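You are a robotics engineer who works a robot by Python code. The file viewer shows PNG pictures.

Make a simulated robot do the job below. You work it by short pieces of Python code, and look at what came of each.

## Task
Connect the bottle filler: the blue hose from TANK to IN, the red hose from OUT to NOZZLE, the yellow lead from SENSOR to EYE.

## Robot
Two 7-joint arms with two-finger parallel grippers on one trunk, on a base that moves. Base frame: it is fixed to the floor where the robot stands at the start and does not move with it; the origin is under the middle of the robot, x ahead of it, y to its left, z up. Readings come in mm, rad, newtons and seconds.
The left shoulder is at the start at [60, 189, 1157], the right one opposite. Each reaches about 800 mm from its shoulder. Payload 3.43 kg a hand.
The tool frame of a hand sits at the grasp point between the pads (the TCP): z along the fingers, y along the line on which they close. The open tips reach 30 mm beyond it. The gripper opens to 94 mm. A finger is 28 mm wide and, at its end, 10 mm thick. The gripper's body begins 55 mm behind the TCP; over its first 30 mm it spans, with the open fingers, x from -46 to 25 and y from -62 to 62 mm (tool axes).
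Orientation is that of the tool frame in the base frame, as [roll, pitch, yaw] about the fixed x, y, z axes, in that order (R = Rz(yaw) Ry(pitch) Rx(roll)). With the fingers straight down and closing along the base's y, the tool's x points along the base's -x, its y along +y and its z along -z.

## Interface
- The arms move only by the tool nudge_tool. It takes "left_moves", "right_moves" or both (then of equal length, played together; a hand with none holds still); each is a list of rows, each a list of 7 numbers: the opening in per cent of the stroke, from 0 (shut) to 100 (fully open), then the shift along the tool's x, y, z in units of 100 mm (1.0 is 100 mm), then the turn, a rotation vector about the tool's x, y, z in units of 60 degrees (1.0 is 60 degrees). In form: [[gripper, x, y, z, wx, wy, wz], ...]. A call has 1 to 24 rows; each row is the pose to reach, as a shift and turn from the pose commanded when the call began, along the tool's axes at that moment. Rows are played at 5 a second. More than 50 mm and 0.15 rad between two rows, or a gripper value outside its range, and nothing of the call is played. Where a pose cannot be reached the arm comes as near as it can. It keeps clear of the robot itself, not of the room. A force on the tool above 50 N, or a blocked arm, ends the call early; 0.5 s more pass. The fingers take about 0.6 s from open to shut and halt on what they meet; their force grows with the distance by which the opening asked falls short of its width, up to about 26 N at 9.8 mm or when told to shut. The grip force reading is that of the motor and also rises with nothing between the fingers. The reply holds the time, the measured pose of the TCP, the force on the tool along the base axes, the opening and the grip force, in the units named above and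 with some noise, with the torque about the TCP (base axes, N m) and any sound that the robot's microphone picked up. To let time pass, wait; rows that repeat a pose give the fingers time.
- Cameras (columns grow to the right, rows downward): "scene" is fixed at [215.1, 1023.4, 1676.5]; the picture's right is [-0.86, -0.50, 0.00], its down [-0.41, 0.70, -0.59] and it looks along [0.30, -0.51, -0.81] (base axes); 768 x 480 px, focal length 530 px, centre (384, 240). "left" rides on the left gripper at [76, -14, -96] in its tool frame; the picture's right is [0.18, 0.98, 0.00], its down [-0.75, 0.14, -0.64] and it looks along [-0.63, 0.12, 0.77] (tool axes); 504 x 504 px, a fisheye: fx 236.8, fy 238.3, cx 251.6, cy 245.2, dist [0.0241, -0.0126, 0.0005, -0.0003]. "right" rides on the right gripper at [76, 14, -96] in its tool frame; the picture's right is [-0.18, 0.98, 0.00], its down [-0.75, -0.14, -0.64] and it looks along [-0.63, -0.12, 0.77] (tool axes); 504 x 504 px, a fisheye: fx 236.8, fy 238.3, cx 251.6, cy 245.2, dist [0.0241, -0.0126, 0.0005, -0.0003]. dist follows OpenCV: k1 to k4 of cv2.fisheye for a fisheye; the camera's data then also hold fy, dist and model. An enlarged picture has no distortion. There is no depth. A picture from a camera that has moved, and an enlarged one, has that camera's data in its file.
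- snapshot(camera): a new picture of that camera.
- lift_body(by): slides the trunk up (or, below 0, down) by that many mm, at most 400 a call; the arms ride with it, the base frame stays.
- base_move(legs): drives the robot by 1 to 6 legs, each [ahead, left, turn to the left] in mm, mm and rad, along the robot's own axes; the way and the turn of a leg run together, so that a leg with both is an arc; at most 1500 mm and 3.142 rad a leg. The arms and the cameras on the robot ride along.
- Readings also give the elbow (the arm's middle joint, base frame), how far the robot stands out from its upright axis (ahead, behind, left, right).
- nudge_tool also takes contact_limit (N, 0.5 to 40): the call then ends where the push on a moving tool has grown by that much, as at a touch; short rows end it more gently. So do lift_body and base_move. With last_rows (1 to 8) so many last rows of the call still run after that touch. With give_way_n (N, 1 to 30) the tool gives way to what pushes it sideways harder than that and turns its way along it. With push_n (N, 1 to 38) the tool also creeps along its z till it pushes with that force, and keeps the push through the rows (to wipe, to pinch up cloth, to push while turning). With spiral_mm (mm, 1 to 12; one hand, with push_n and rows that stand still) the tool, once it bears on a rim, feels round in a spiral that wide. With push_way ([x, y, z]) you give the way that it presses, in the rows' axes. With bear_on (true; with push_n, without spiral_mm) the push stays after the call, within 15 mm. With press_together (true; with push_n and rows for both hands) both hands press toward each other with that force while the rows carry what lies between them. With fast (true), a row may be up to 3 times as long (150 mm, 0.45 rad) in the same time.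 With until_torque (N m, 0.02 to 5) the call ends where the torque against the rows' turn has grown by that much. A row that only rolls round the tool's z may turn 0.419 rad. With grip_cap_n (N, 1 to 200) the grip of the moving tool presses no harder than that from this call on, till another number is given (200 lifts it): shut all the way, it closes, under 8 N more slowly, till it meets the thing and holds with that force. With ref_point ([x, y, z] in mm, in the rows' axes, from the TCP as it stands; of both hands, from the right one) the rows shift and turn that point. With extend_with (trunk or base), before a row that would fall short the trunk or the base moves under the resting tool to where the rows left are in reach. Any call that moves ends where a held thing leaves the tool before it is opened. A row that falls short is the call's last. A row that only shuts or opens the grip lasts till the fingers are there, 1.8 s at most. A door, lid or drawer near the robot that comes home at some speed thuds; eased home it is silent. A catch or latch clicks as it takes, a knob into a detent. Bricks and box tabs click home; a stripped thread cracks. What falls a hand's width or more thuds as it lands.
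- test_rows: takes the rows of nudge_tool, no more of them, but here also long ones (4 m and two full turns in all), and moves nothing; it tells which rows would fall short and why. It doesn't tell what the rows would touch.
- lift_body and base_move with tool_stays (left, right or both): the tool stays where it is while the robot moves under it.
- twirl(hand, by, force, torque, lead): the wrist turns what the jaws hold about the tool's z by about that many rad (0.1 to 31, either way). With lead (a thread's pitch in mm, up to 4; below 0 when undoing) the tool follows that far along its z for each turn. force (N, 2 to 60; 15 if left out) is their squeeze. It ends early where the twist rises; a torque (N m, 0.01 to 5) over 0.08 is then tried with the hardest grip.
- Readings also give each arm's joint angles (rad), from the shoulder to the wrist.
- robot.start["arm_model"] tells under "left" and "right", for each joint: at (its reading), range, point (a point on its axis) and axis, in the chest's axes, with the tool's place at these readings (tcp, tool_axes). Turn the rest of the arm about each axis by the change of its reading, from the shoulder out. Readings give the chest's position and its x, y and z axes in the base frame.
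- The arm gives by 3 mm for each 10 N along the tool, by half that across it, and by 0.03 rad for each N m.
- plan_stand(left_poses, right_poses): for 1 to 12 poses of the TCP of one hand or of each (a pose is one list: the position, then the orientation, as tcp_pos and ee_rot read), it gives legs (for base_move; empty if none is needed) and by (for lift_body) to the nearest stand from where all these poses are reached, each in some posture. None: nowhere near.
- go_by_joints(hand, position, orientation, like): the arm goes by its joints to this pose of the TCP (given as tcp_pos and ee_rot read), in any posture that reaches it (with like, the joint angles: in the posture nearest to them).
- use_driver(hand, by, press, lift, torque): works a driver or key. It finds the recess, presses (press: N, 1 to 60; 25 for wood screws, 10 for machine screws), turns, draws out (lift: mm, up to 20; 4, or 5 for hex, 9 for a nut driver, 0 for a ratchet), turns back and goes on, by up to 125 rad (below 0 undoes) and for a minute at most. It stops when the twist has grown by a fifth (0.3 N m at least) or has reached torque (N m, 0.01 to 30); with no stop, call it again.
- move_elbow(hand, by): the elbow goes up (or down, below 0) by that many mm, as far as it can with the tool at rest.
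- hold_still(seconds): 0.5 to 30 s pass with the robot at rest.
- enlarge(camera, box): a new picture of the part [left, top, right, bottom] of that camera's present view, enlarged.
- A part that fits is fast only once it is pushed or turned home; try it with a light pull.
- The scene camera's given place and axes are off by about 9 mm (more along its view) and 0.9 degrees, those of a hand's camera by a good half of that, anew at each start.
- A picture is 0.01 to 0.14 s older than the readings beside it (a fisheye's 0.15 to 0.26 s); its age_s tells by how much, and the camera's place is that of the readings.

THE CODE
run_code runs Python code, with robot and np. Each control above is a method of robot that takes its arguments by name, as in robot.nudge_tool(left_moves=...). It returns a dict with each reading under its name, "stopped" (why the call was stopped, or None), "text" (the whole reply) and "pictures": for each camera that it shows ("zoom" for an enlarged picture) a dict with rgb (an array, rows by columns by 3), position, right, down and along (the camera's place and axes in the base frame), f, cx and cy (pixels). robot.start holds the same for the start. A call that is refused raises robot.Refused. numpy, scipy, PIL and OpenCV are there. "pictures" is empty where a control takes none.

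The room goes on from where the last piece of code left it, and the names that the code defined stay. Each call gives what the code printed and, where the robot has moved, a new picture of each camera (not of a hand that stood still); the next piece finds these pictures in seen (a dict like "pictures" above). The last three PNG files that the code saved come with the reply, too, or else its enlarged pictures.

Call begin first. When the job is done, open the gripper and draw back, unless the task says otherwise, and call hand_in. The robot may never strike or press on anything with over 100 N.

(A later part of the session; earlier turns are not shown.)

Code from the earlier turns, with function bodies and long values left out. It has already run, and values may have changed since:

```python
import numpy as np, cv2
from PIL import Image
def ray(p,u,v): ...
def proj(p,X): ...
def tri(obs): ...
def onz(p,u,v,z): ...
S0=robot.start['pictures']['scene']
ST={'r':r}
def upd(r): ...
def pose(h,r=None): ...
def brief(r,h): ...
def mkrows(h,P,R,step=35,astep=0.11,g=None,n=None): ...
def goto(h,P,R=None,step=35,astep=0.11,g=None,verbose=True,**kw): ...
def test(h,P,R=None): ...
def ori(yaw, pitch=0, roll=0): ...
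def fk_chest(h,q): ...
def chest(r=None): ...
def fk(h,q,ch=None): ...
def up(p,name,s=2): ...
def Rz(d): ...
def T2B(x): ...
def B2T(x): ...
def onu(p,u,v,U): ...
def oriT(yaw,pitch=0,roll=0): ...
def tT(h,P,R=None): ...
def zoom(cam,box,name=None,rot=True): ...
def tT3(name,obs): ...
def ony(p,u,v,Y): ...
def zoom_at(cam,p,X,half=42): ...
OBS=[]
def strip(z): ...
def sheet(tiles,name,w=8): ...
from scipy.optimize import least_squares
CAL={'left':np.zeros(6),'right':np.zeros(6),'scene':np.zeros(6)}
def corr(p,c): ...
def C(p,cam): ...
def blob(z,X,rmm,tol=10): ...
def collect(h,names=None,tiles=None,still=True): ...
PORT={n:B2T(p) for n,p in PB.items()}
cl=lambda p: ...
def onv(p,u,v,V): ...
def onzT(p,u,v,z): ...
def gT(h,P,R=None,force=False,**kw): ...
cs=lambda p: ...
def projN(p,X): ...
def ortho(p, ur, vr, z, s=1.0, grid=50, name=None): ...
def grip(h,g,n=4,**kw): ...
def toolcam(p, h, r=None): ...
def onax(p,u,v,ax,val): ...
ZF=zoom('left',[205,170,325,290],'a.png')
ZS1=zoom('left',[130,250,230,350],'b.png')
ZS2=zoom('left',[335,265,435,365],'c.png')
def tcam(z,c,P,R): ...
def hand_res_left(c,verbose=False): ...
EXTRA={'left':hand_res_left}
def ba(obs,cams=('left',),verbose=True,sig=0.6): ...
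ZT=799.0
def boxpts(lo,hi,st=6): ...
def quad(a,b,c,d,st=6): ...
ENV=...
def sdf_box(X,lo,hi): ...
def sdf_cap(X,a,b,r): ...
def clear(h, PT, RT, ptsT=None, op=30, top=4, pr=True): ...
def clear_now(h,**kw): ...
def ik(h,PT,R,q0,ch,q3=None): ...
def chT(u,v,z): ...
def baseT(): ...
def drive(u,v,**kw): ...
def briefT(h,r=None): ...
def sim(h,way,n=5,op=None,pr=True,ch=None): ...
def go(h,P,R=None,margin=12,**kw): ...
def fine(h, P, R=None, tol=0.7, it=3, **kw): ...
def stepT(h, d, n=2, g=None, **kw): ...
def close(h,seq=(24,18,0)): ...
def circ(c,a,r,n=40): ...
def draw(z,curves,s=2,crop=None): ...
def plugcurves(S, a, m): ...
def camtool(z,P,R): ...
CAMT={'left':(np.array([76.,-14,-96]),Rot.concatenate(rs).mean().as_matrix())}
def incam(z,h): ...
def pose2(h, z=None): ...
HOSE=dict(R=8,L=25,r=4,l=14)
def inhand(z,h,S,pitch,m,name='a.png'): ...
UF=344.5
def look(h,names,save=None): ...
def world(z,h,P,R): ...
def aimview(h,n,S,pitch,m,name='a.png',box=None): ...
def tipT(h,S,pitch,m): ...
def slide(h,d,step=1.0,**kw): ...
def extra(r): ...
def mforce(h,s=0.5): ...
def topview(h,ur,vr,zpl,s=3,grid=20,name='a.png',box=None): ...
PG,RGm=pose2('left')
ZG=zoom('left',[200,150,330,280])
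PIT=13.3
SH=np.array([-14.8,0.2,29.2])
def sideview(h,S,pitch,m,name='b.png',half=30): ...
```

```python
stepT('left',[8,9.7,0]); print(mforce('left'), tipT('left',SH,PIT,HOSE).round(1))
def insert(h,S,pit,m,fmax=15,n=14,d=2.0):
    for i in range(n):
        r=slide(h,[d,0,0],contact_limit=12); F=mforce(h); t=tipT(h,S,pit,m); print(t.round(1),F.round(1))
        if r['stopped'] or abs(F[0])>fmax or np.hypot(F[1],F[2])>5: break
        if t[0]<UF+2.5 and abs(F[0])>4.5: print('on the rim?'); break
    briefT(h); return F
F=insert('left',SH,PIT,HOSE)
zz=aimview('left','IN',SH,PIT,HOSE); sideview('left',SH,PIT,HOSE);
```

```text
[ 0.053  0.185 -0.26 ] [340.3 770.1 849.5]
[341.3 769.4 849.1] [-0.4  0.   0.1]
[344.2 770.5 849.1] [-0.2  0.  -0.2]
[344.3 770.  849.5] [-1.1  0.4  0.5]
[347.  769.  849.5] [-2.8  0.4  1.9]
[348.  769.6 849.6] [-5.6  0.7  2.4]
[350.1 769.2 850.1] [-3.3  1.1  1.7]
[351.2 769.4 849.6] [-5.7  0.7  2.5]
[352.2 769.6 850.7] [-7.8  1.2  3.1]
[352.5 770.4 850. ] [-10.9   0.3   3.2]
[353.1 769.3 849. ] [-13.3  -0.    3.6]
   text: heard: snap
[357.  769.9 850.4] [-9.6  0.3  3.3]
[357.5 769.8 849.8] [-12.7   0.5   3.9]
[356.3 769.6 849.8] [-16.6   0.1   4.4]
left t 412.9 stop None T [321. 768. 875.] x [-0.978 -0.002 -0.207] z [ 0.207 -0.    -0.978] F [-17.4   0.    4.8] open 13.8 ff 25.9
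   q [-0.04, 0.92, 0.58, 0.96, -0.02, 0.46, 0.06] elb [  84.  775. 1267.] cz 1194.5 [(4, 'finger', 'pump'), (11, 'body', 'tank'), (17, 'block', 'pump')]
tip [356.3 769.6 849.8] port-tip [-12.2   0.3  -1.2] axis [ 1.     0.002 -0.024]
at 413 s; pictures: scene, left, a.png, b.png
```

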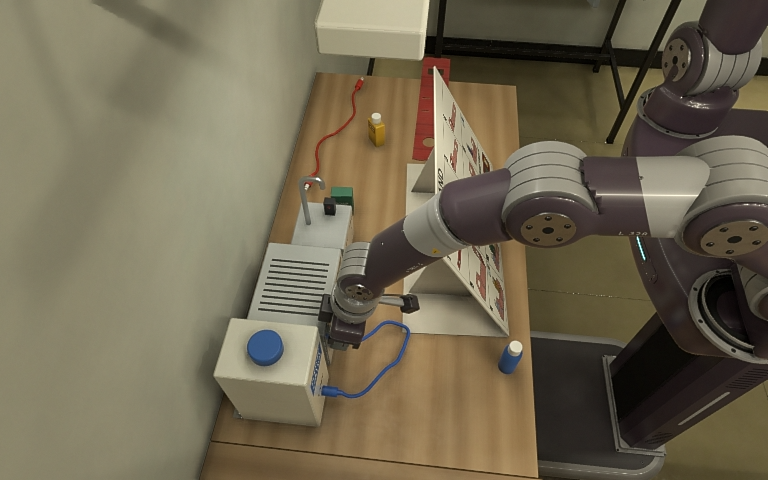

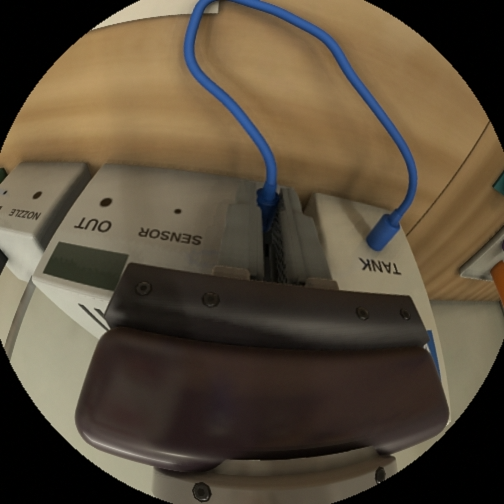

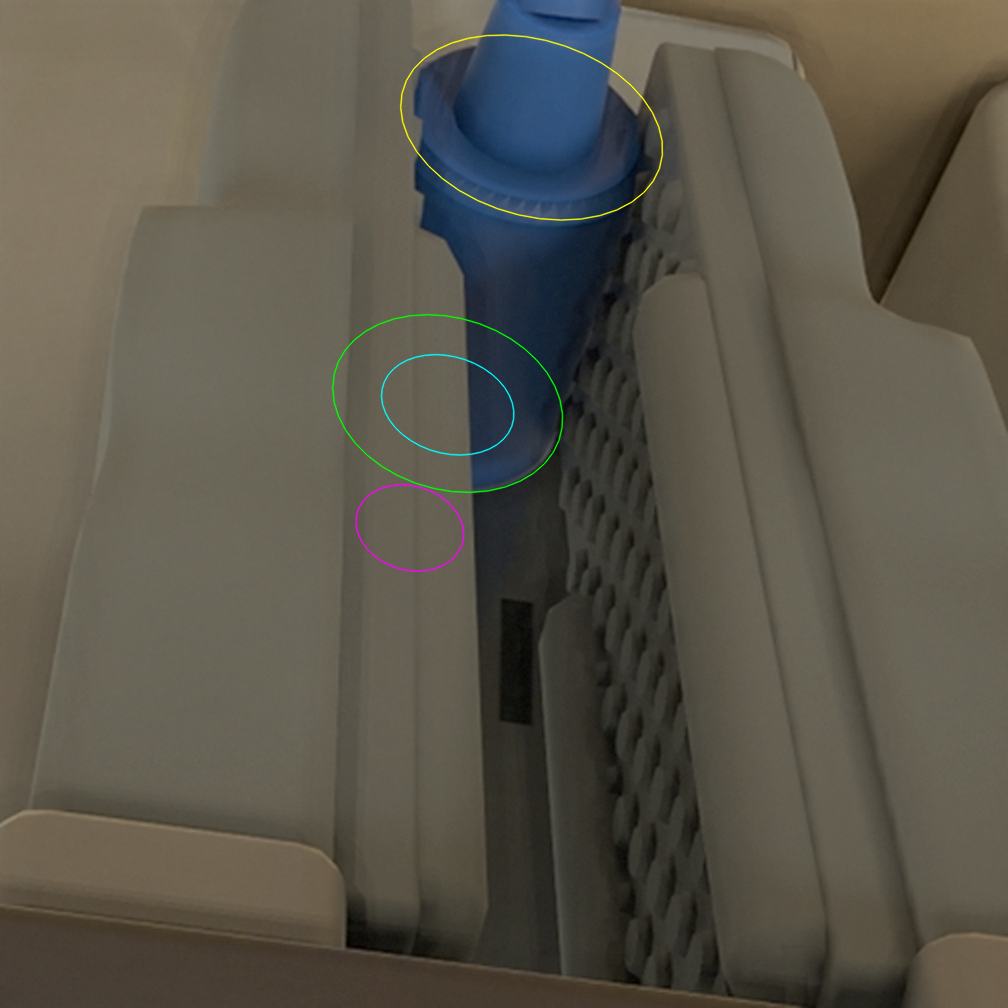

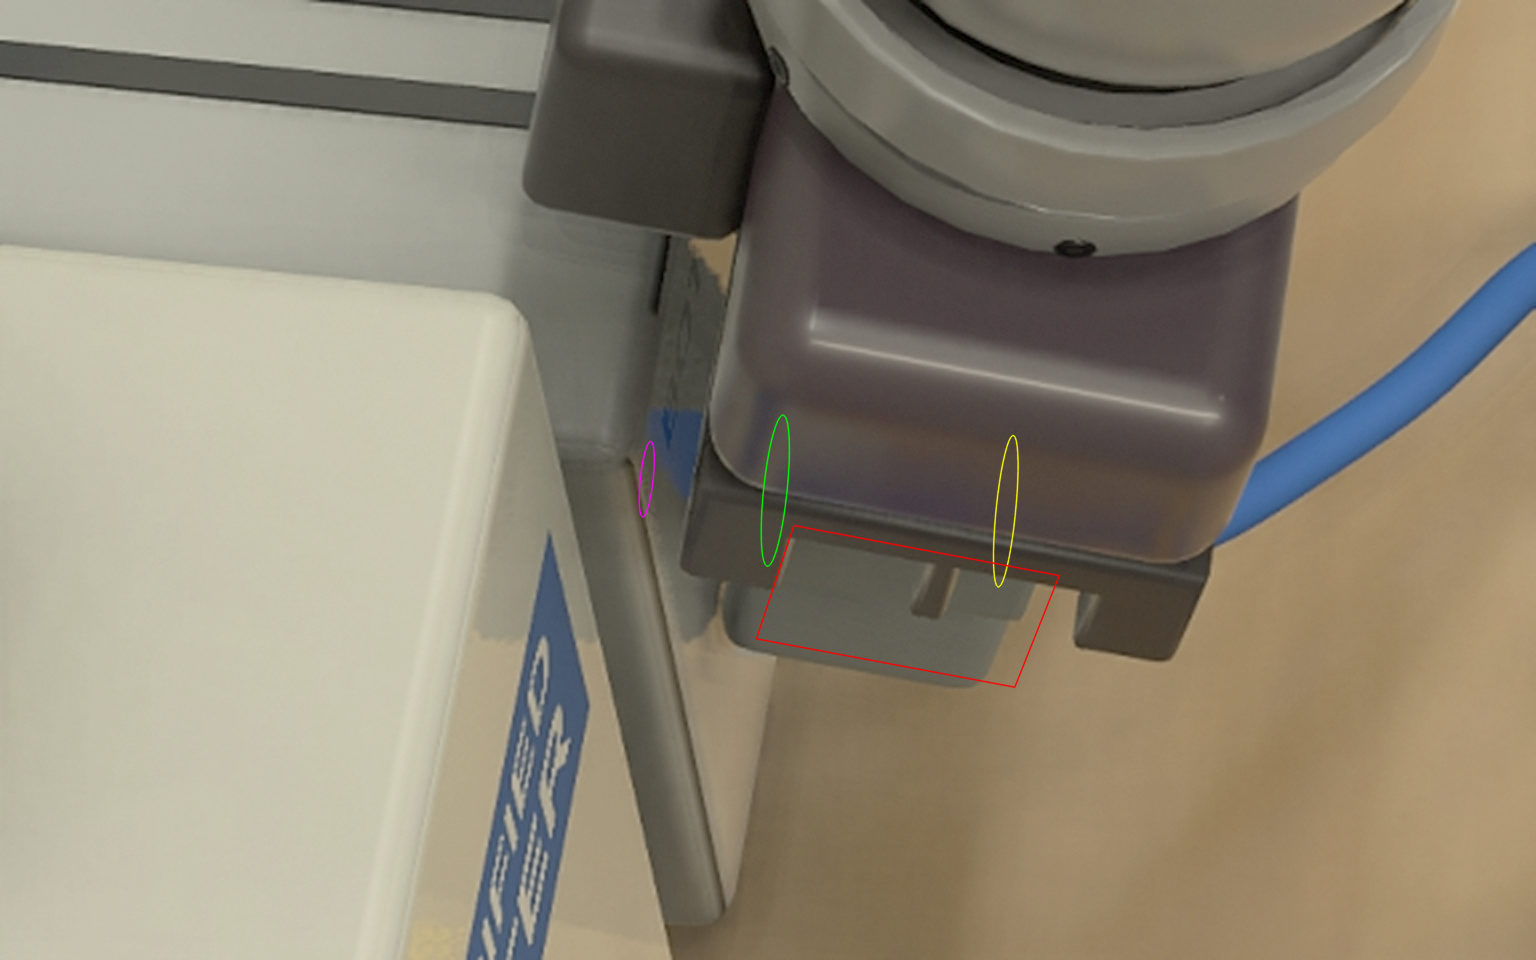

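```python
def unload(h,F=None):
    F=mforce(h) if F is None else F
    for i in range(6):
        if abs(F[0])<1.5 and np.hypot(F[1],F[2])<2: break
        d=np.clip(np.array([F[0]*0.4,F[1]*0.2,F[2]*0.25]),-3.5,3.5)
        slide(h,d,step=1.5); F=mforce(h); print('  unload',F.round(1))
    return F
def pulltest(h,S,pit,m,f=3.0):
    t0=tipT(h,S,pit,m)
    for i in range(5):
        slide(h,[-1.2,0,0]); F=mforce(h); print('  pull',tipT(h,S,pit,m).round(1),F.round(1))
        if F[0]>f: break
    return unload(h,F)
unload('left')
grip('left',24,3); slide('left',[-4,0,0]); close('left',(0,))
t0=tipT('left',SH,PIT,HOSE); print(t0.round(1))
for i in range(4):
    slide('left',[1.5,0,0],contact_limit=12); F=mforce('left'); print(tipT('left',SH,PIT,HOSE).round(1),F.round(1))
    if F[0]<-11: break
unload('left',F); pulltest('left',SH,PIT,HOSE)
grip('left',34)
r=upd(robot.nudge_tool(left_moves=[[34,0,0,-0.1*i,0,0,0] for i in range(1,6)])); briefT('left')
go('left',[285,790,950],oriT(-10,10),step=15)
z=zoom('scene',[300,320,428,410],'a.png')
```

```text
unload [-8.8  0.2  2. ]
  unload [-4.5  0.8 -0.5]
  unload [ 0.1 -0.8 -0.8]
left t 418.0 stop None T [320.3 768.7 874.4] x [-0.975  0.003 -0.222] z [ 0.222 -0.002 -0.975] F [ 0.1 -0.5  0.4] open 22.8 ff 0.0
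   q [-0.04, 0.89, 0.61, 0.99, -0.02, 0.42, 0.06] elb [  85.  776. 1271.] cz 1194.2 [(4, 'finger', 'pump'), (12, 'body', 'tank'), (17, 'block', 'pump')]
F [ 0.325 -0.393  0.07 ]
left t 420.5 stop None T [317.5 770.4 876. ] x [-0.975  0.003 -0.222] z [ 0.222 -0.002 -0.975] F [ 0.4 -0.6  1. ] open 13.7 ff 25.7
   q [-0.04, 0.88, 0.62, 1.01, -0.02, 0.41, 0.06] elb [  83.  776. 1274.] cz 1194.2 [(7, 'finger', 'pump'), (15, 'body', 'tank'), (19, 'block', 'pump')]
[352.5 769.9 850.8]
[352.1 770.6 850.2] [-3.7  1.   0.3]
[352.9 771.3 849.8] [-6.9  0.5  0.7]
[352.4 770.5 850.7] [-9.5  0.3  1.2]
[352.3 770.4 850.1] [-12.8  -0.1   1.6]
  unload [-5.6 -1.8  0.8]
  unload [-1.9  1.2 -0.4]
  unload [-0.3 -0.1 -0.1]
  pull [352.2 770.6 850.1] [ 3.6 -0.7 -0. ]
  unload [ 2.  -1.1  0.1]
  unload [-1.4  0.5  0.4]
left t 432.6 stop None T [319.9 769.  875.6] x [-0.975 -0.002 -0.224] z [ 0.224  0.003 -0.975] F [-0.8 -0.2 -0.1] open 31.7 ff 0.1
   q [-0.05, 0.88, 0.62, 1.01, -0.03, 0.41, 0.07] elb [  83.  775. 1273.] cz 1193.6 [(5, 'finger', 'pump'), (13, 'body', 'tank'), (16, 'finger', 'tank')]
left t 434.0 stop None T [306.6 768.9 925.1] x [-0.974 -0.002 -0.226] z [ 0.226  0.003 -0.974] F [ 0.  -0.1  0.4] open 31.7 ff 0.0
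   q [-0.05, 0.71, 0.64, 1.13, -0.03, 0.44, 0.07] elb [  66.  776. 1316.] cz 1193.5 [(17, 'cam', 'sign'), (17, 'finger', 'pump'), (26, 'block', 'tank')]
left t 435.0 stop None T [286.1 791.2 949.5] x [-0.969  0.175 -0.176] z [ 0.172 -0.04  -0.984] F [-0.2 -0.2 -0.3] open 31.7 ff 0.0
   q [0.02, 0.61, 0.65, 1.21, 0.09, 0.51, -0.27] elb [  52.  793. 1341.] cz 1193.7 [(31, 'block', 'tank'), (35, 'finger', 'tank'), (37, 'finger', 'pump')]
at 435 s; pictures: scene, left, a.png
```

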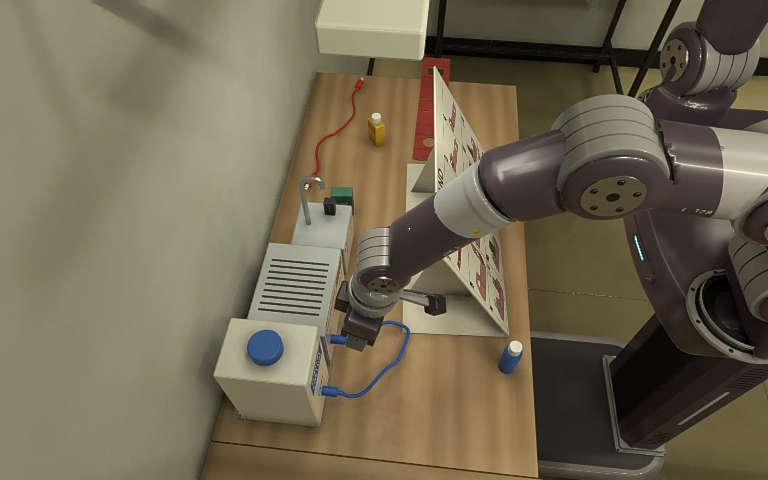

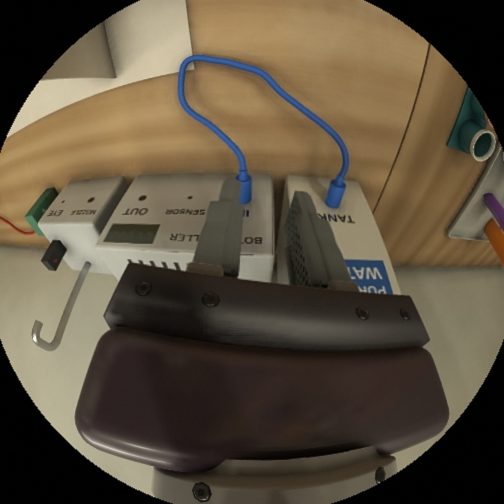

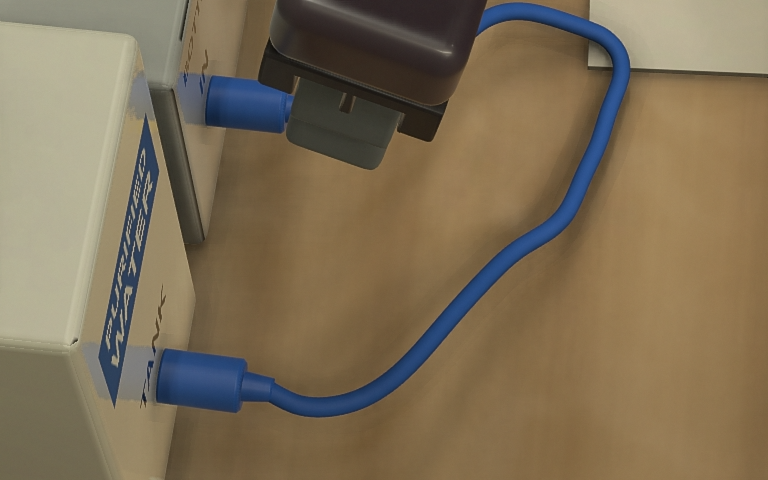

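```python
go('left',[265,800,960],oriT(20,0),step=20,astep=0.09)
drive(-200,430,tool_stays='left'); briefT('left')
drive(-120,420,tool_stays='left'); briefT('left'); briefT('right')
sim('right',[([130,60,1080],oriT(-30,0)),([280,170,1000],oriT(20,0)),([290,300,960],oriT(75,0)),([285,470,930],oriT(70,5)),([285,530,900],oriT(45,5))],op=94)
```

```text
sim [265. 800. 960.] [0.02, 0.65, 0.58, 1.17, 0.0, 0.74, 0.32] 0.0 [(3, 'cam', 'sign'), (25, 'camarm', 'sign'), (33, 'block', 'tank')]
Traceback (most recent call last):
  File "code83", line 2, in <module>
    go('left',[265,800,960],oriT(20,0),step=20,astep=0.09)
    ~~^^^^^^^^^^^^^^^^^^^^^^^^^^^^^^^^^^^^^^^^^^^^^^^^^^^^
  File "code41", line 21, in go
    sim(h,[(P,R)]); raise RuntimeError('clearance %s'%m)
                    ^^^^^^^^^^^^^^^^^^^^^^^^^^^^^^^^^^^^
RuntimeError: clearance 3
at 435 s; pictures: none, as the robot has not moved
```

```python
go('left',[268,850,960],oriT(0,5),step=20,astep=0.09)
go('left',[268,870,960],oriT(85,0),step=20,astep=0.1)
drive(-200,440,tool_stays='left'); briefT('left')
drive(-120,420,tool_stays='left'); briefT('left'); briefT('right')
sim('right',[([130,60,1080],oriT(-30,0)),([280,170,1000],oriT(20,0)),([290,300,960],oriT(75,0)),([285,470,930],oriT(70,5)),([285,530,900],oriT(45,5))],op=94)
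```

```text
left t 436.4 stop None T [266.2 848.3 960.9] x [-0.996 -0.004 -0.092] z [ 0.092  0.004 -0.996] F [ 0.1 -0.  -1.1] open 31.7 ff 0.0
   q [0.13, 0.59, 0.62, 1.23, 0.02, 0.61, -0.14] elb [  47.  821. 1350.] cz 1193.8 [(48, 'block', 'tank'), (61, 'finger', 'tank'), (65, 'body', 'tank')]
left t 439.7 stop None T [269.1 870.9 959.6] x [-0.088 -0.996  0.   ] z [-0.009  0.001 -1.   ] F [-0.  -0.1 -0.3] open 31.7 ff 0.1
   q [0.17, 0.7, 0.54, 1.13, -0.0, 0.78, 1.32] elb [  60.  833. 1335.] cz 1193.8 [(36, 'body', 'tank'), (41, 'finger', 'tank'), (57, 'block', 'tank')]
base None [-204.4  446.2    0.4] [527.0, 259.0, 478.0, 512.0]
left t 443.8 stop None T [269.3 873.2 960.2] x [-0.089 -0.996 -0.001] z [-0.006  0.002 -1.   ] F [ 0.8  0.1 -0.5] open 31.7 ff 0.0
   q [0.52, 0.7, 0.54, 1.14, -0.01, 0.77, 0.96] elb [  84.  764. 1336.] cz 1194.0 [(36, 'body', 'tank'), (41, 'finger', 'tank'), (57, 'block', 'tank')]
base None [-118.   415.9   -0.1] [440.0, 254.0, 511.0, 512.0]
left t 446.4 stop None T [269.  873.4 960.5] x [-0.088 -0.996 -0.001] z [-0.005  0.001 -1.   ] F [ 0.1 -0.   0.6] open 31.7 ff 0.0
   q [0.69, 0.5, 0.66, 1.36, -0.01, 0.62, 0.8] elb [ 124.  753. 1367.] cz 1195.8 [(36, 'body', 'tank'), (41, 'finger', 'tank'), (57, 'block', 'tank')]
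right t 446.4 stop None T [  11.4  -46.9 1152.7] x [-0.333  0.943  0.003] z [-0.01 -0.   -1.  ] F [-0.2 -0.6 -0.2] open 94.1 ff 0.0
   q [1.32, 0.0, 0.13, 2.15, -0.01, 0.86, -0.08] elb [ -46.  172. 1508.] cz 1195.8 [(183, 'elbow', 'lamp'), (201, 'forearm', 'lamp'), (234, 'wrist', 'lamp')]
 sim [ 130.   60. 1080.] [0.72, 0.02, 0.27, 2.3, -0.0, 0.55, -0.2] 0.0 [(110, 'elbow', 'lamp'), (128, 'forearm', 'lamp'), (180, 'finger', 'sign')]
 sim [ 280.  170. 1000.] [0.16, 0.42, 0.32, 1.96, -0.0, 0.44, -0.51] 0.0 [(40, 'elbow', 'lamp'), (75, 'finger', 'sign'), (75, 'forearm', 'lamp')]
 sim [290. 300. 960.] [-0.21, 0.54, 0.35, 1.88, -0.0, 0.37, -1.1] 0.0 [(11, 'body', 'sign'), (31, 'finger', 'sign'), (39, 'elbow', 'lamp')]
 sim [285. 470. 930.] [-0.59, 0.74, 0.3, 1.67, 0.14, 0.37, -0.76] 0.0 [(2, 'cam', 'sign'), (11, 'body', 'sign'), (18, 'camarm', 'sign')]
 sim [285. 530. 900.] [-0.72, 0.9, 0.25, 1.5, 0.01, 0.4, -0.08] 0.0 [(3, 'cam', 'sign'), (9, 'finger', 'nozz'), (15, 'camarm', 'sign')]
at 446 s; pictures: scene, right, left
```

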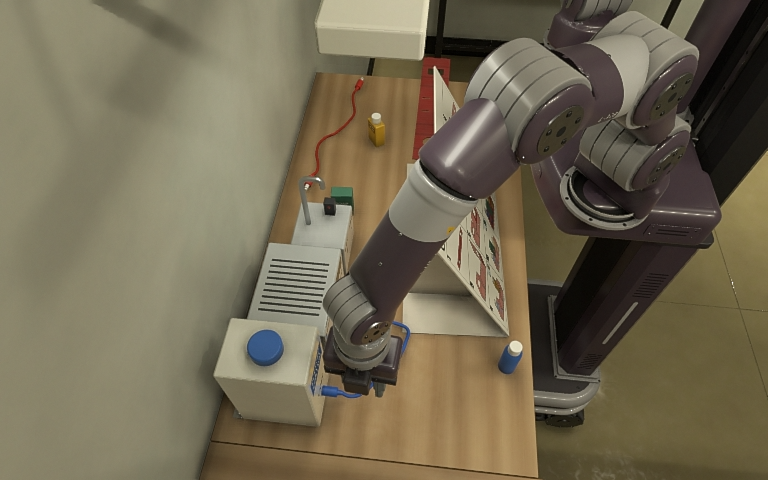

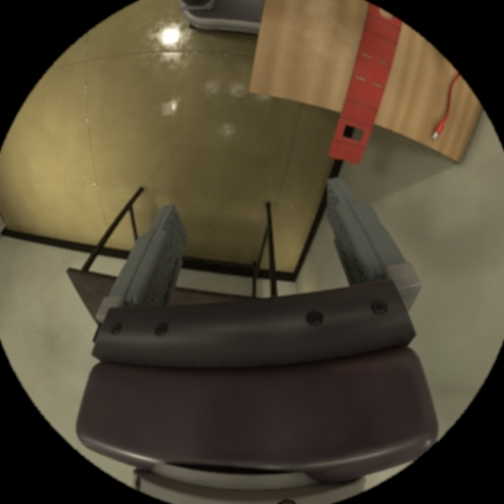

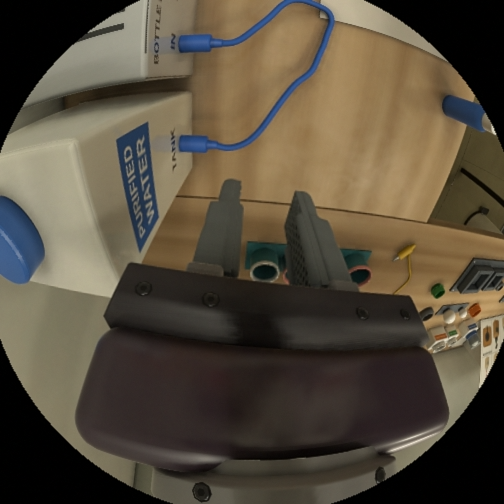

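```python
go('right',[130,60,1080],oriT(-30,0),g=0)
go('right',[285,150,1000],oriT(30,0))
r=upd(robot.hold_still(seconds=0.5))
YF=zoom('right',[185,170,305,290],'a.png')
YS1=zoom('right',[85,275,185,375],'b.png')
YS2=zoom('right',[295,260,395,360],'c.png')
for n in 'bc':
    im=np.array(Image.open(n+'.png')); Image.fromarray((255*(im/255.)**0.55).astype(np.uint8)).save(n+'.png')
```

```text
right t 448.3 stop None T [ 128.2   60.5 1078.4] x [-0.866  0.5   -0.   ] z [-0.001 -0.002 -1.   ] F [-0.7 -0.3 -1.2] open 0.2 ff 20.0
   q [0.73, 0.01, 0.28, 2.3, -0.0, 0.55, -0.21] elb [  -0.  173. 1498.] cz 1195.8 [(112, 'elbow', 'lamp'), (130, 'forearm', 'lamp'), (183, 'wrist', 'lamp')]
right t 451.5 stop None T [ 286.4  148.7 1002.4] x [-0.867 -0.499 -0.004] z [ 0.004  0.001 -1.   ] F [-0.8 -0.4  0.4] open 0.2 ff 20.0
   q [0.23, 0.42, 0.32, 1.92, 0.0, 0.47, -0.75] elb [ 136.  181. 1432.] cz 1194.4 [(41, 'elbow', 'lamp'), (85, 'forearm', 'lamp'), (91, 'finger', 'ybottle')]
at 452 s; pictures: scene, right, a.png, b.png, c.png
```

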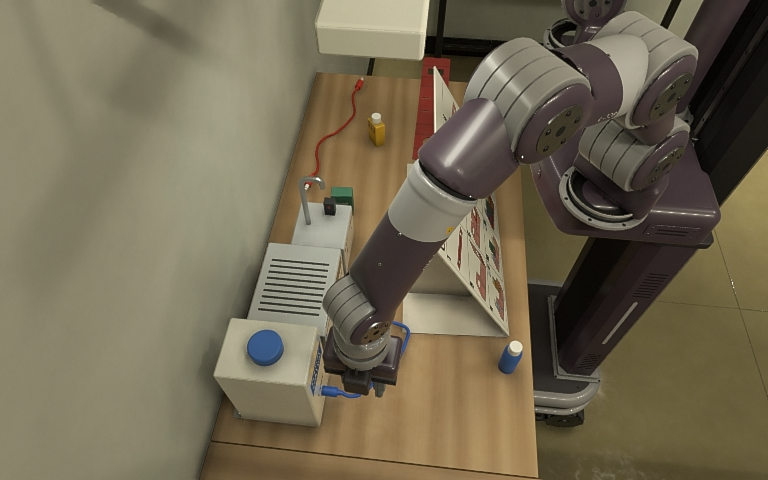

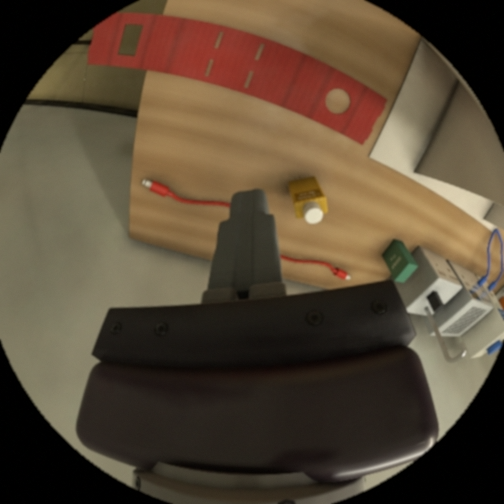

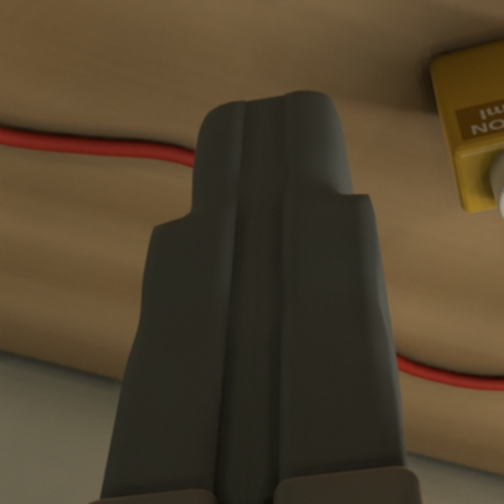

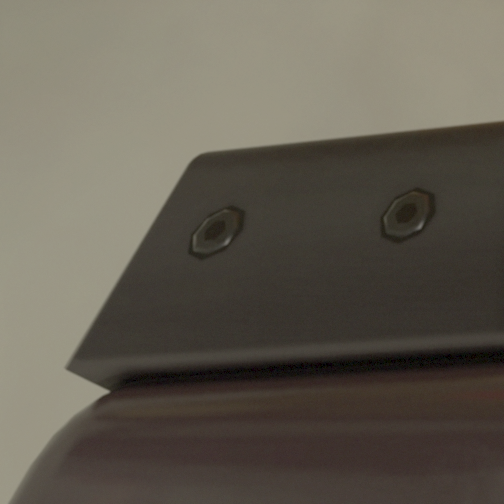

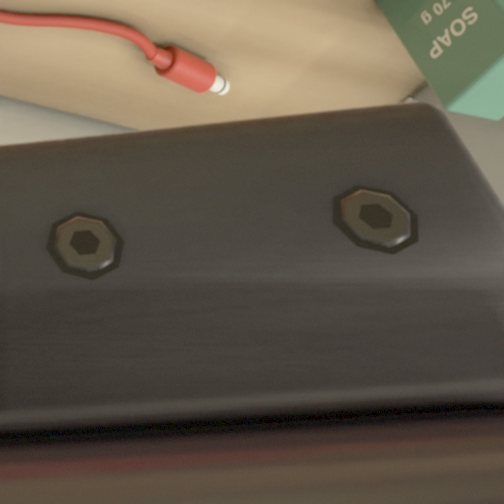

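```python
f_=incam(ZF,'left'); a=incam(ZS1,'left'); b=incam(ZS2,'left')
KP=[onax(a,105,184,0,24.5),onax(a,420,220,0,24.5),onax(b,105,197,0,24.5),onax(b,286,218,0,24.5),onax(f_,245,74,0,14),onax(f_,285,80,0,14),onax(f_,168,164,0,14),onax(f_,379,197,0,14)]
KP=np.array(KP); print(KP.round(2))
KS=KP.copy()
for i,j in((0,3),(1,2),(4,5),(6,7)):
    y=(KP[j,1]-KP[i,1])/2; zz_=(KP[i,2]+KP[j,2])/2; KS[i,1:]=[-y,zz_]; KS[j,1:]=[y,zz_]
RO=[(YS1,216,233),(YS1,408,215),(YS2,85,245),(YS2,375,218),(YF,245,101),(YF,285,95),(YF,155,227),(YF,368,195)]
def hand_res_right(c):
    out=[]
    for (z,u,v),X in zip(RO,KS):
        q=dict(z); q['position']=CAMT['right'][0].copy(); q['right'],q['down'],q['along']=CAMT['right'][1].T; q=corr(q,c)
        out+=list((proj(q,X)-[u,v])*np.linalg.norm(X-q['position'])/q['f']/0.25)
    return out
s=least_squares(lambda c:np.array(hand_res_right(c)+list(c[:3]/4)+list(c[3:]/0.007)),np.zeros(6),x_scale='jac')
print(s.x,np.sqrt(np.diag(np.linalg.inv(s.jac.T@s.jac))),(np.array(hand_res_right(s.x))*0.25).round(2))
CAL['right']=s.x; EXTRA['right']=hand_res_right
zz=topview('right',(300,520),(-20,460),ZT+8,s=2.5,grid=20,name='a.png')
go('right',[296,240,960],oriT(88,0))
sim('right',[([296,400,930],oriT(90,0)),([290,500,895],oriT(80,0)),([292,560,880],oriT(40,0))])
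```

```text
[[ 24.5  -39.35 -65.71]
 [ 24.5  -21.82 -65.59]
 [ 24.5   20.82 -65.45]
 [ 24.5   38.52 -65.36]
 [ 14.    -3.11  27.88]
 [ 14.     2.93  28.25]
 [ 14.   -13.57  -1.07]
 [ 14.    13.1   -0.63]]
[ 0.797 -0.712 -1.797 -0.011 -0.005 -0.006] [0.381 0.242 0.178 0.002 0.004 0.003] [-0.04  0.    0.03  0.02  0.01 -0.09  0.06 -0.04 -0.08  0.15  0.02  0.05 -0.05 -0.03  0.04 -0.05]
right t 454.6 stop None T [296.2 239.4 957.7] x [-0.034 -0.999  0.002] z [ 0.002 -0.002 -1.   ] F [-0.2  0.8  0.6] open 0.2 ff 20.3
   q [-0.03, 0.52, 0.38, 1.88, 0.0, 0.36, -1.51] elb [ 167.  233. 1404.] cz 1194.4 [(39, 'finger', 'ybottle'), (44, 'body', 'sign'), (44, 'elbow', 'lamp')]
 sim [296. 400. 930.] [-0.46, 0.68, 0.35, 1.7, -0.0, 0.41, -1.11] 0.0 [(34, 'finger', 'ybottle'), (35, 'body', 'sign'), (36, 'cam', 'sign')]
 sim [290. 500. 895.] [-0.67, 0.89, 0.29, 1.47, -0.0, 0.49, -0.73] 0.0 [(30, 'finger', 'nozz'), (39, 'body', 'eye'), (39, 'cam', 'sign')]
 sim [292. 560. 880.] [-0.77, 1.05, 0.21, 1.27, -0.0, 0.61, 0.06] 0.0 [(19, 'cam', 'sign'), (27, 'finger', 'nozz'), (31, 'body', 'eye')]
at 455 s; pictures: scene, right, a.png
```

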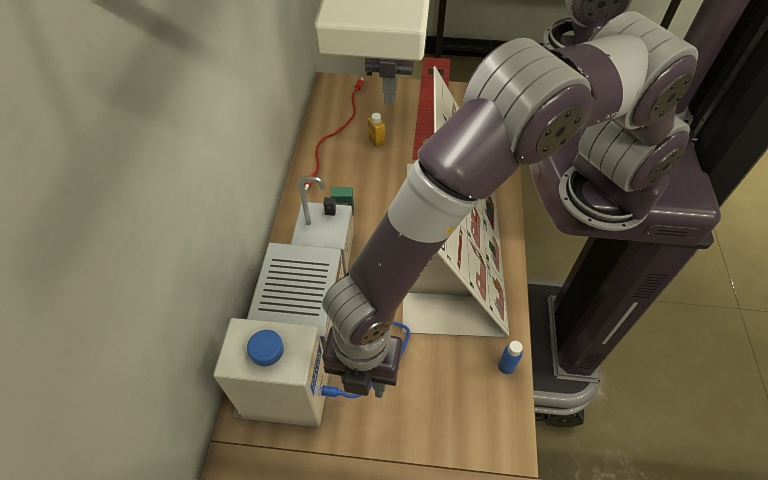

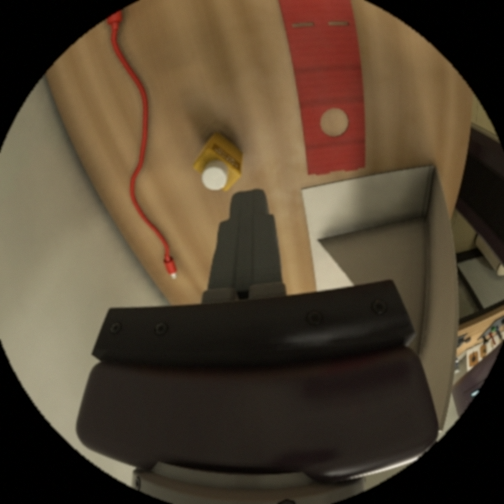

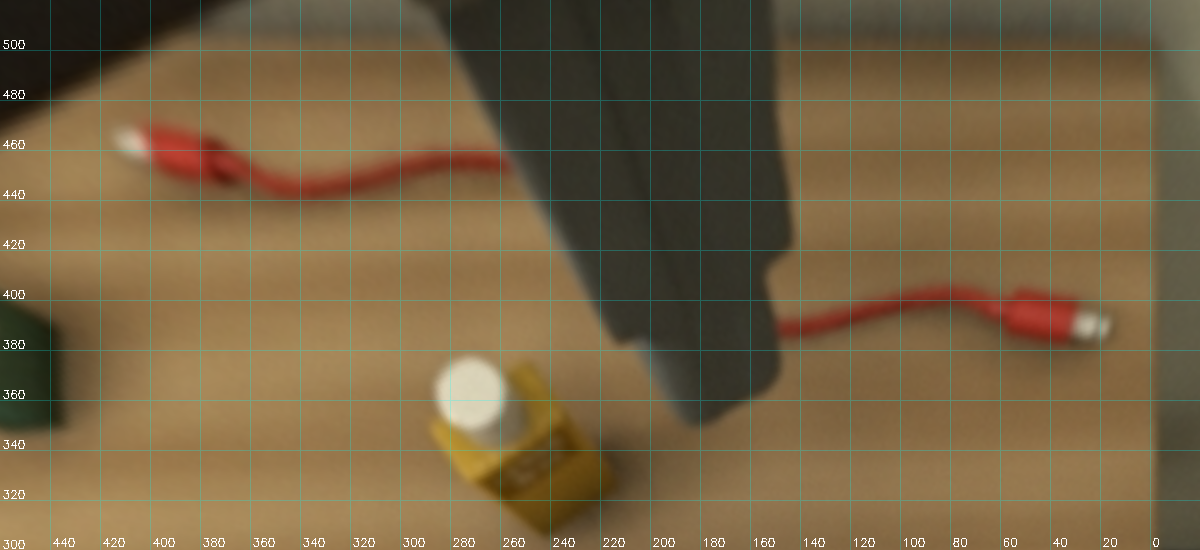

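```python
ENV['wall']=quad([511,-100,800],[511,1500,800],[511,1500,1500],[511,-100,1500],15)
ENV['ybottle']=boxpts([308,215,799],[356,262,882]); ENV['soap']=boxpts([348,433,799],[402,470,875])
ENV['gus1']=quad([47,638,800],[222,638,800],[162,638,1010],[160,638,1010]); ENV['gus1']=np.vstack([ENV['gus1'],ENV['gus1']-[0,6,0]])
go('right',[296,400,930],oriT(90,0),step=20)
tiles=[]; n0=len(OBS)
for P,o in [([290,470,905],(88,0)),([290,520,890],(80,0)),([292,560,880],(40,0)),([297,585,878],(0,0))]:
    go('right',P,oriT(*o),step=15,astep=0.08); collect('right',['EYE','NOZZLE','OUT','SENSOR'],tiles=tiles)
sheet(tiles,'a.png')
for o in OBS[n0:]: print(o['n'],o['t'],(onu(C(o['z'],'right'),*o['uv'],344.5)-PORT[o['n']]).round(1))
```

```text
right t 456.9 stop None T [295.5 399.9 932.2] x [ 0.    -1.    -0.002] z [-0.007  0.002 -1.   ] F [-0.5  0.2 -0.1] open 0.2 ff 20.6
   q [-0.45, 0.67, 0.36, 1.7, 0.01, 0.42, -1.13] elb [ 169.  339. 1373.] cz 1195.5 [(38, 'cam', 'sign'), (41, 'body', 'sign'), (49, 'flange', 'sign')]
right t 458.7 stop None T [290.4 469.6 904.8] x [-0.031 -1.     0.002] z [ 0.005 -0.002 -1.   ] F [-0.5 -0.6  0.5] open 0.2 ff 20.9
   q [-0.61, 0.81, 0.34, 1.55, -0.01, 0.44, -0.92] elb [ 166.  386. 1340.] cz 1195.5 [(44, 'finger', 'nozz'), (45, 'flange', 'sign'), (46, 'finger', 'soap')]
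[('EYE', 3.3, [0.6, 1.7])]
right t 460.5 stop None T [291.2 520.2 890.6] x [-0.181 -0.984 -0.004] z [-0.004  0.005 -1.   ] F [-0.3  0.5 -0.7] open 0.2 ff 20.3
   q [-0.7, 0.93, 0.29, 1.4, 0.01, 0.53, -0.7] elb [ 163.  414. 1314.] cz 1195.5 [(34, 'finger', 'nozz'), (36, 'body', 'eye'), (36, 'body', 'faucet')]
[('EYE', 3.1, [1.1, 2.4])]
right t 463.1 stop None T [291.8 563.1 878.3] x [-0.765 -0.643  0.006] z [-0.002 -0.007 -1.   ] F [-0.9 -0.2  0.5] open 0.2 ff 20.3
   q [-0.77, 1.04, 0.24, 1.25, -0.01, 0.61, 0.07] elb [ 159.  435. 1287.] cz 1194.0 [(20, 'cam', 'sign'), (30, 'finger', 'nozz'), (33, 'body', 'eye')]
[('EYE', 3.0, [1.7, 2.6])]
right t 465.9 stop None T [297.9 583.5 879. ] x [-1.    -0.002 -0.004] z [ 0.004  0.004 -1.   ] F [-0.1  0.2 -0.3] open 0.2 ff 20.4
   q [-0.79, 1.1, 0.21, 1.17, 0.0, 0.66, 0.78] elb [ 158.  444. 1275.] cz 1194.0 [(19, 'cam', 'gus1'), (22, 'cam', 'sign'), (27, 'body', 'pump')]
[('EYE', 1.1, [1.6, 2.5]), ('OUT', 1.8, [3.5, 5.8]), ('SENSOR', 3.2, [1.9, 4.0])]
EYE 459.2 [-0.5  4.9 -1.7]
EYE 461.0 [-0.5  3.4 -0.7]
EYE 463.6 [-0.5  2.7 -0.5]
EYE 466.4 [-0.5  1.4  1. ]
OUT 466.4 [0.4 0.8 1.3]
SENSOR 466.4 [-0.   1.1  1.6]
at 466 s; pictures: scene, right, a.png
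```

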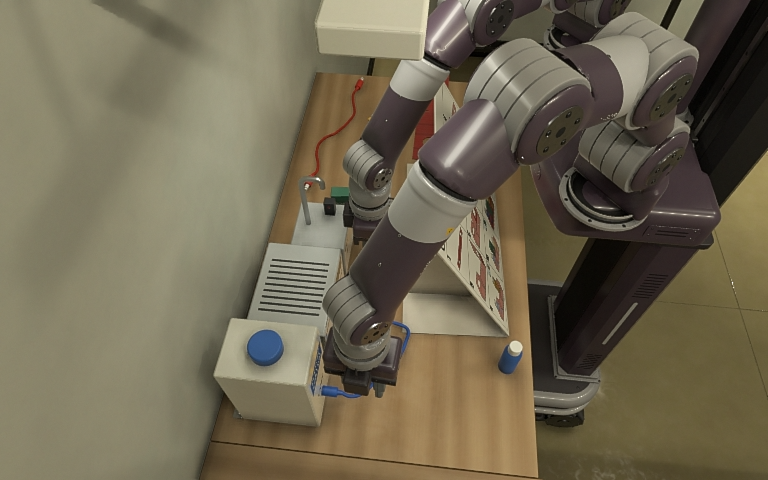

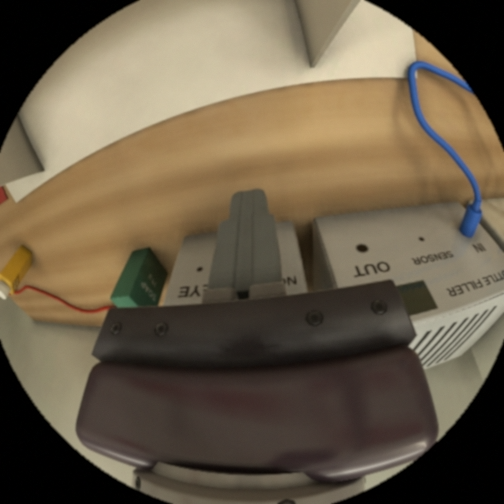

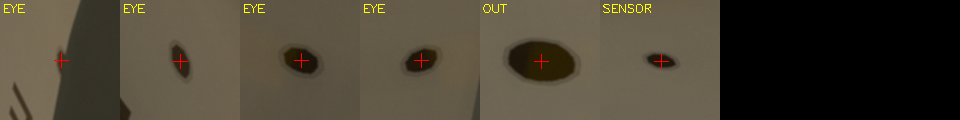

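```python
OBS=[o for o in OBS if not(o['h']=='right' and abs(o['t']-459.2)<0.3)]
grip('right',45); tiles=[]
collect('right',['EYE','NOZZLE','OUT','SENSOR'],tiles=tiles)
go('right',[294,575,878],oriT(20,0),step=15,astep=0.08); collect('right',['EYE','NOZZLE','OUT','SENSOR'],tiles=tiles)
go('right',[290,540,888],oriT(65,0),step=15,astep=0.08); collect('right',['EYE','NOZZLE','OUT','SENSOR'],tiles=tiles)
go('right',[290,470,905],oriT(88,0),step=15,astep=0.08); collect('right',['EYE','NOZZLE','OUT'],tiles=tiles)
sheet(tiles,'a.png')
c,pp=ba(OBS,cams=('left','right'))
```

```text
right t 467.5 stop None T [298.  583.2 879. ] x [-1.    -0.005 -0.003] z [ 0.003  0.004 -1.   ] F [-0.6  0.2  0.2] open 41.7 ff 0.1
   q [-0.79, 1.1, 0.21, 1.16, 0.0, 0.67, 0.78] elb [ 158.  443. 1274.] cz 1194.0 [(20, 'cam', 'gus1'), (22, 'cam', 'sign'), (27, 'body', 'pump')]
[('NOZZLE', 2.9, [3.3, 4.7]), ('OUT', 2.5, [3.4, 5.8]), ('SENSOR', 4.7, [1.9, 4.0])]
right t 469.4 stop None T [293.6 575.  877.8] x [-0.941 -0.338  0.001] z [-0.001 -0.001 -1.   ] F [ 0.1 -0.4  0.6] open 41.7 ff 0.0
   q [-0.78, 1.07, 0.23, 1.2, 0.0, 0.64, 0.43] elb [ 158.  440. 1279.] cz 1194.1 [(16, 'cam', 'sign'), (24, 'finger', 'nozz'), (29, 'camarm', 'sign')]
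[('NOZZLE', 2.8, [3.3, 4.7])]
right t 472.4 stop None T [290.1 539.2 888.3] x [-0.423 -0.906 -0.003] z [-0.     0.003 -1.   ] F [ 0.1 -0.6  0.4] open 41.7 ff 0.1
   q [-0.73, 0.95, 0.3, 1.33, 0.0, 0.56, -0.41] elb [ 160.  423. 1304.] cz 1194.0 [(14, 'finger', 'nozz'), (32, 'cam', 'sign'), (33, 'body', 'faucet')]
[('NOZZLE', 3.6, [2.3, 4.7])]
right t 474.4 stop None T [288.9 470.4 904.6] x [-0.033 -0.999 -0.004] z [ 0.004  0.004 -1.   ] F [-0.  -0.5 -0.8] open 41.7 ff 0.0
   q [-0.61, 0.78, 0.38, 1.53, 0.0, 0.44, -0.93] elb [ 166.  384. 1340.] cz 1195.5 [(27, 'finger', 'soap'), (31, 'finger', 'nozz'), (44, 'flange', 'sign')]
[('EYE', 1.9, [0.5, 1.8])]
left [-6.44   5.042 -2.451  0.005 -0.012 -0.002] [0.288 0.607 0.74  0.002 0.002 0.002]
right [ 0.994 -0.752 -1.766 -0.011 -0.007 -0.006] [0.357 0.251 0.18  0.002 0.004 0.003]
EYE [344.  533.1 849. ] [0.5 0.6 0.6]
IN [344.1 770.1 848.9] [1.1 0.7 0.7]
NOZZLE [343.6 586.  849.7] [0.6 0.5 0.6]
OUT [343.4 660.1 849.2] [0.6 0.5 0.5]
SENSOR [343.4 715.2 849.3] [0.6 0.5 0.4]
TANK [345.2 860.5 848.1] [1.3 0.4 0.9]
rms 0.6124264539433638
at 475 s; pictures: scene, right, a.png
```

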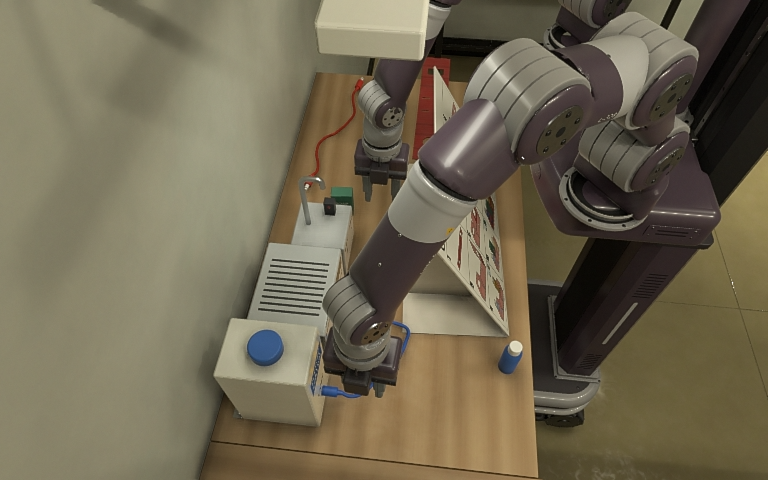

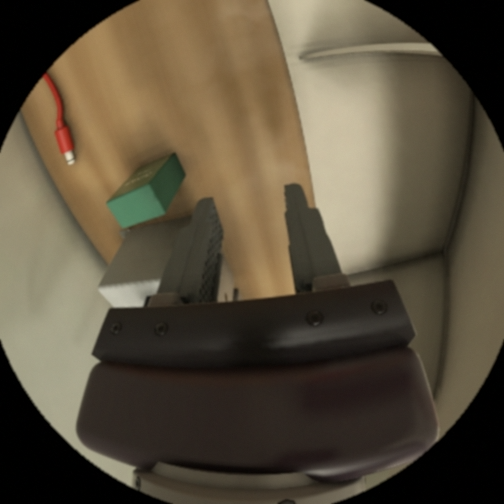

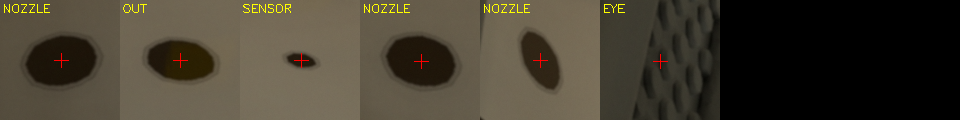

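```python
OBS=OBS[:-1]
c,pp=ba(OBS,cams=('right',),verbose=True); CAL['right']=c['right']
for n in('EYE','NOZZLE','OUT','SENSOR'): PORT[n]=np.array([344.3,pp[n][1],849.3])
def clear(h,PT,RT,ptsT=None,op=30,top=4,pr=True):
    out=[]; sy=-1 if h=='left' else 1
    for n,X in ENV.items():
        X=X[np.linalg.norm(X-(PT+[0,0,150]),axis=1)<700]
        if len(X)==0: continue
        Xt=(X-PT)@RT; w=op/2
        parts={'finger':np.minimum(sdf_box(Xt,[-14,-w-11,0],[14,w+11,30]),sdf_box(Xt,[-15,-w-17,-55],[15,w+17,0])),
        'body':sdf_box(Xt,[-25,-max(48,w+15),-125],[25,max(48,w+15),-55]),'block':sdf_box(Xt,[-46,-21,-105],[-25,21,-55]),
        'cam':np.linalg.norm(Xt-[83,sy*17,-107],axis=1)-28,'camarm':sdf_cap(Xt,np.array([30,0,-130.]),np.array([83,sy*17,-120.]),14),
        'flange':sdf_cap(Xt,np.array([0,0,-150.]),np.array([0,0,-205.]),42),'wrist':np.linalg.norm(Xt-[0,0,-205],axis=1)-46}
        if ptsT is not None:
            parts['forearm']=sdf_cap(X,ptsT[5],ptsT[4],38); parts['elbow']=np.minimum(sdf_cap(X,ptsT[4],ptsT[3],58),sdf_cap(X,ptsT[3],ptsT[2],58)); parts['upper']=sdf_cap(X,ptsT[2],ptsT[1],62)
        for k,d in parts.items(): out.append((round(float(d.min())),k,n))
    out.sort()
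    if pr: print('   clear',out[:top])
    return out
go('right',[298,330,955],oriT(90,0),step=25)
go('right',[300,140,960],oriT(80,0),step=25)
go('right',[340,70,950],oriT(0,0),step=25,astep=0.12)
go('right',[385,45,930],oriT(-99,0),step=25,astep=0.12)
go('left',[285,700,955],oriT(88,0),step=25)
drive(-95,300,tool_stays='both'); briefT('left'); briefT('right')
```

```text
right [ 0.961 -0.737 -1.761 -0.011 -0.007 -0.006] [0.36  0.245 0.182 0.002 0.004 0.003]
EYE [343.8 533.6 849.4] [0.4 0.5 0.5]
IN [344.2 769.9 848.7] [1.  0.6 0.7]
NOZZLE [343.7 586.  849.7] [0.5 0.5 0.6]
OUT [343.4 660.1 849.3] [0.5 0.4 0.4]
SENSOR [343.3 715.3 849.3] [0.6 0.5 0.4]
TANK [344.7 860.4 848.1] [1.1 0.2 0.8]
rms 0.5616068660708115
right t 476.6 stop None T [299.5 329.9 955.2] x [ 0.003 -1.     0.004] z [ 0.004 -0.004 -1.   ] F [ 0.1 -0.4  0.4] open 41.7 ff 0.0
   q [-0.28, 0.54, 0.42, 1.78, -0.01, 0.4, -1.28] elb [ 165.  291. 1395.] cz 1195.8 [(39, 'body', 'sign'), (52, 'elbow', 'lamp'), (54, 'flange', 'sign')]
right t 478.8 stop None T [299.5 137.7 958.8] x [-0.172 -0.985 -0.001] z [-0.002  0.001 -1.   ] F [-0.   0.2  0.4] open 41.7 ff 0.1
   q [0.24, 0.52, 0.43, 1.78, 0.0, 0.41, -1.65] elb [ 164.  171. 1398.] cz 1195.8 [(50, 'elbow', 'lamp'), (79, 'finger', 'ybottle'), (105, 'elbow', 'brk')]
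right t 481.7 stop None T [341.   70.5 951.3] x [-1.     0.006  0.003] z [-0.003  0.005 -1.   ] F [-0.4 -0.5  0.1] open 41.7 ff 0.0
   q [0.37, 0.69, 0.35, 1.54, 0.0, 0.56, -0.38] elb [ 182.  132. 1368.] cz 1195.8 [(72, 'elbow', 'lamp'), (119, 'finger', 'ybottle'), (122, 'elbow', 'brk')]
right t 485.5 stop None T [384.4  46.  928.9] x [0.154 0.988 0.001] z [ 0.003  0.001 -1.   ] F [ 0.6 -0.2  0.5] open 41.7 ff 0.1
   q [0.39, 0.88, 0.29, 1.31, 0.0, 0.66, 1.33] elb [ 204.  120. 1328.] cz 1197.0 [(69, 'cam', 'wall'), (76, 'body', 'wall'), (81, 'wrist', 'wall')]
left t 487.4 stop None T [286.1 698.5 955.4] x [-0.037 -0.999 -0.003] z [ 0.001  0.003 -1.   ] F [-0.6 -0.3  0.5] open 31.7 ff 0.1
   q [0.27, 0.3, 0.8, 1.59, -0.01, 0.45, 1.27] elb [ 142.  657. 1390.] cz 1196.8 [(32, 'finger', 'pump'), (47, 'body', 'sign'), (62, 'flange', 'sign')]
base None [-93.6 298.6   0.1] [531.0, 243.0, 453.0, 301.0]
left t 490.3 stop None T [286.1 700.6 956.3] x [-0.035 -0.999 -0.001] z [ 0.     0.001 -1.   ] F [-0.1  0.   0.3] open 31.7 ff 0.0
   q [0.59, 0.4, 0.76, 1.48, 0.0, 0.5, 0.95] elb [ 151.  610. 1381.] cz 1202.9 [(32, 'finger', 'pump'), (47, 'body', 'sign'), (63, 'flange', 'sign')]
right t 490.3 stop None T [385.7  47.1 929.6] x [ 0.153  0.988 -0.002] z [ 0.001 -0.002 -1.   ] F [-0.3  0.5  0.1] open 41.7 ff 0.0
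   q [0.15, 0.74, 0.39, 1.53, -0.0, 0.48, 1.57] elb [ 229.   70. 1358.] cz 1202.9 [(68, 'cam', 'wall'), (74, 'body', 'wall'), (79, 'elbow', 'lamp')]
at 490 s; pictures: scene, right, left
```

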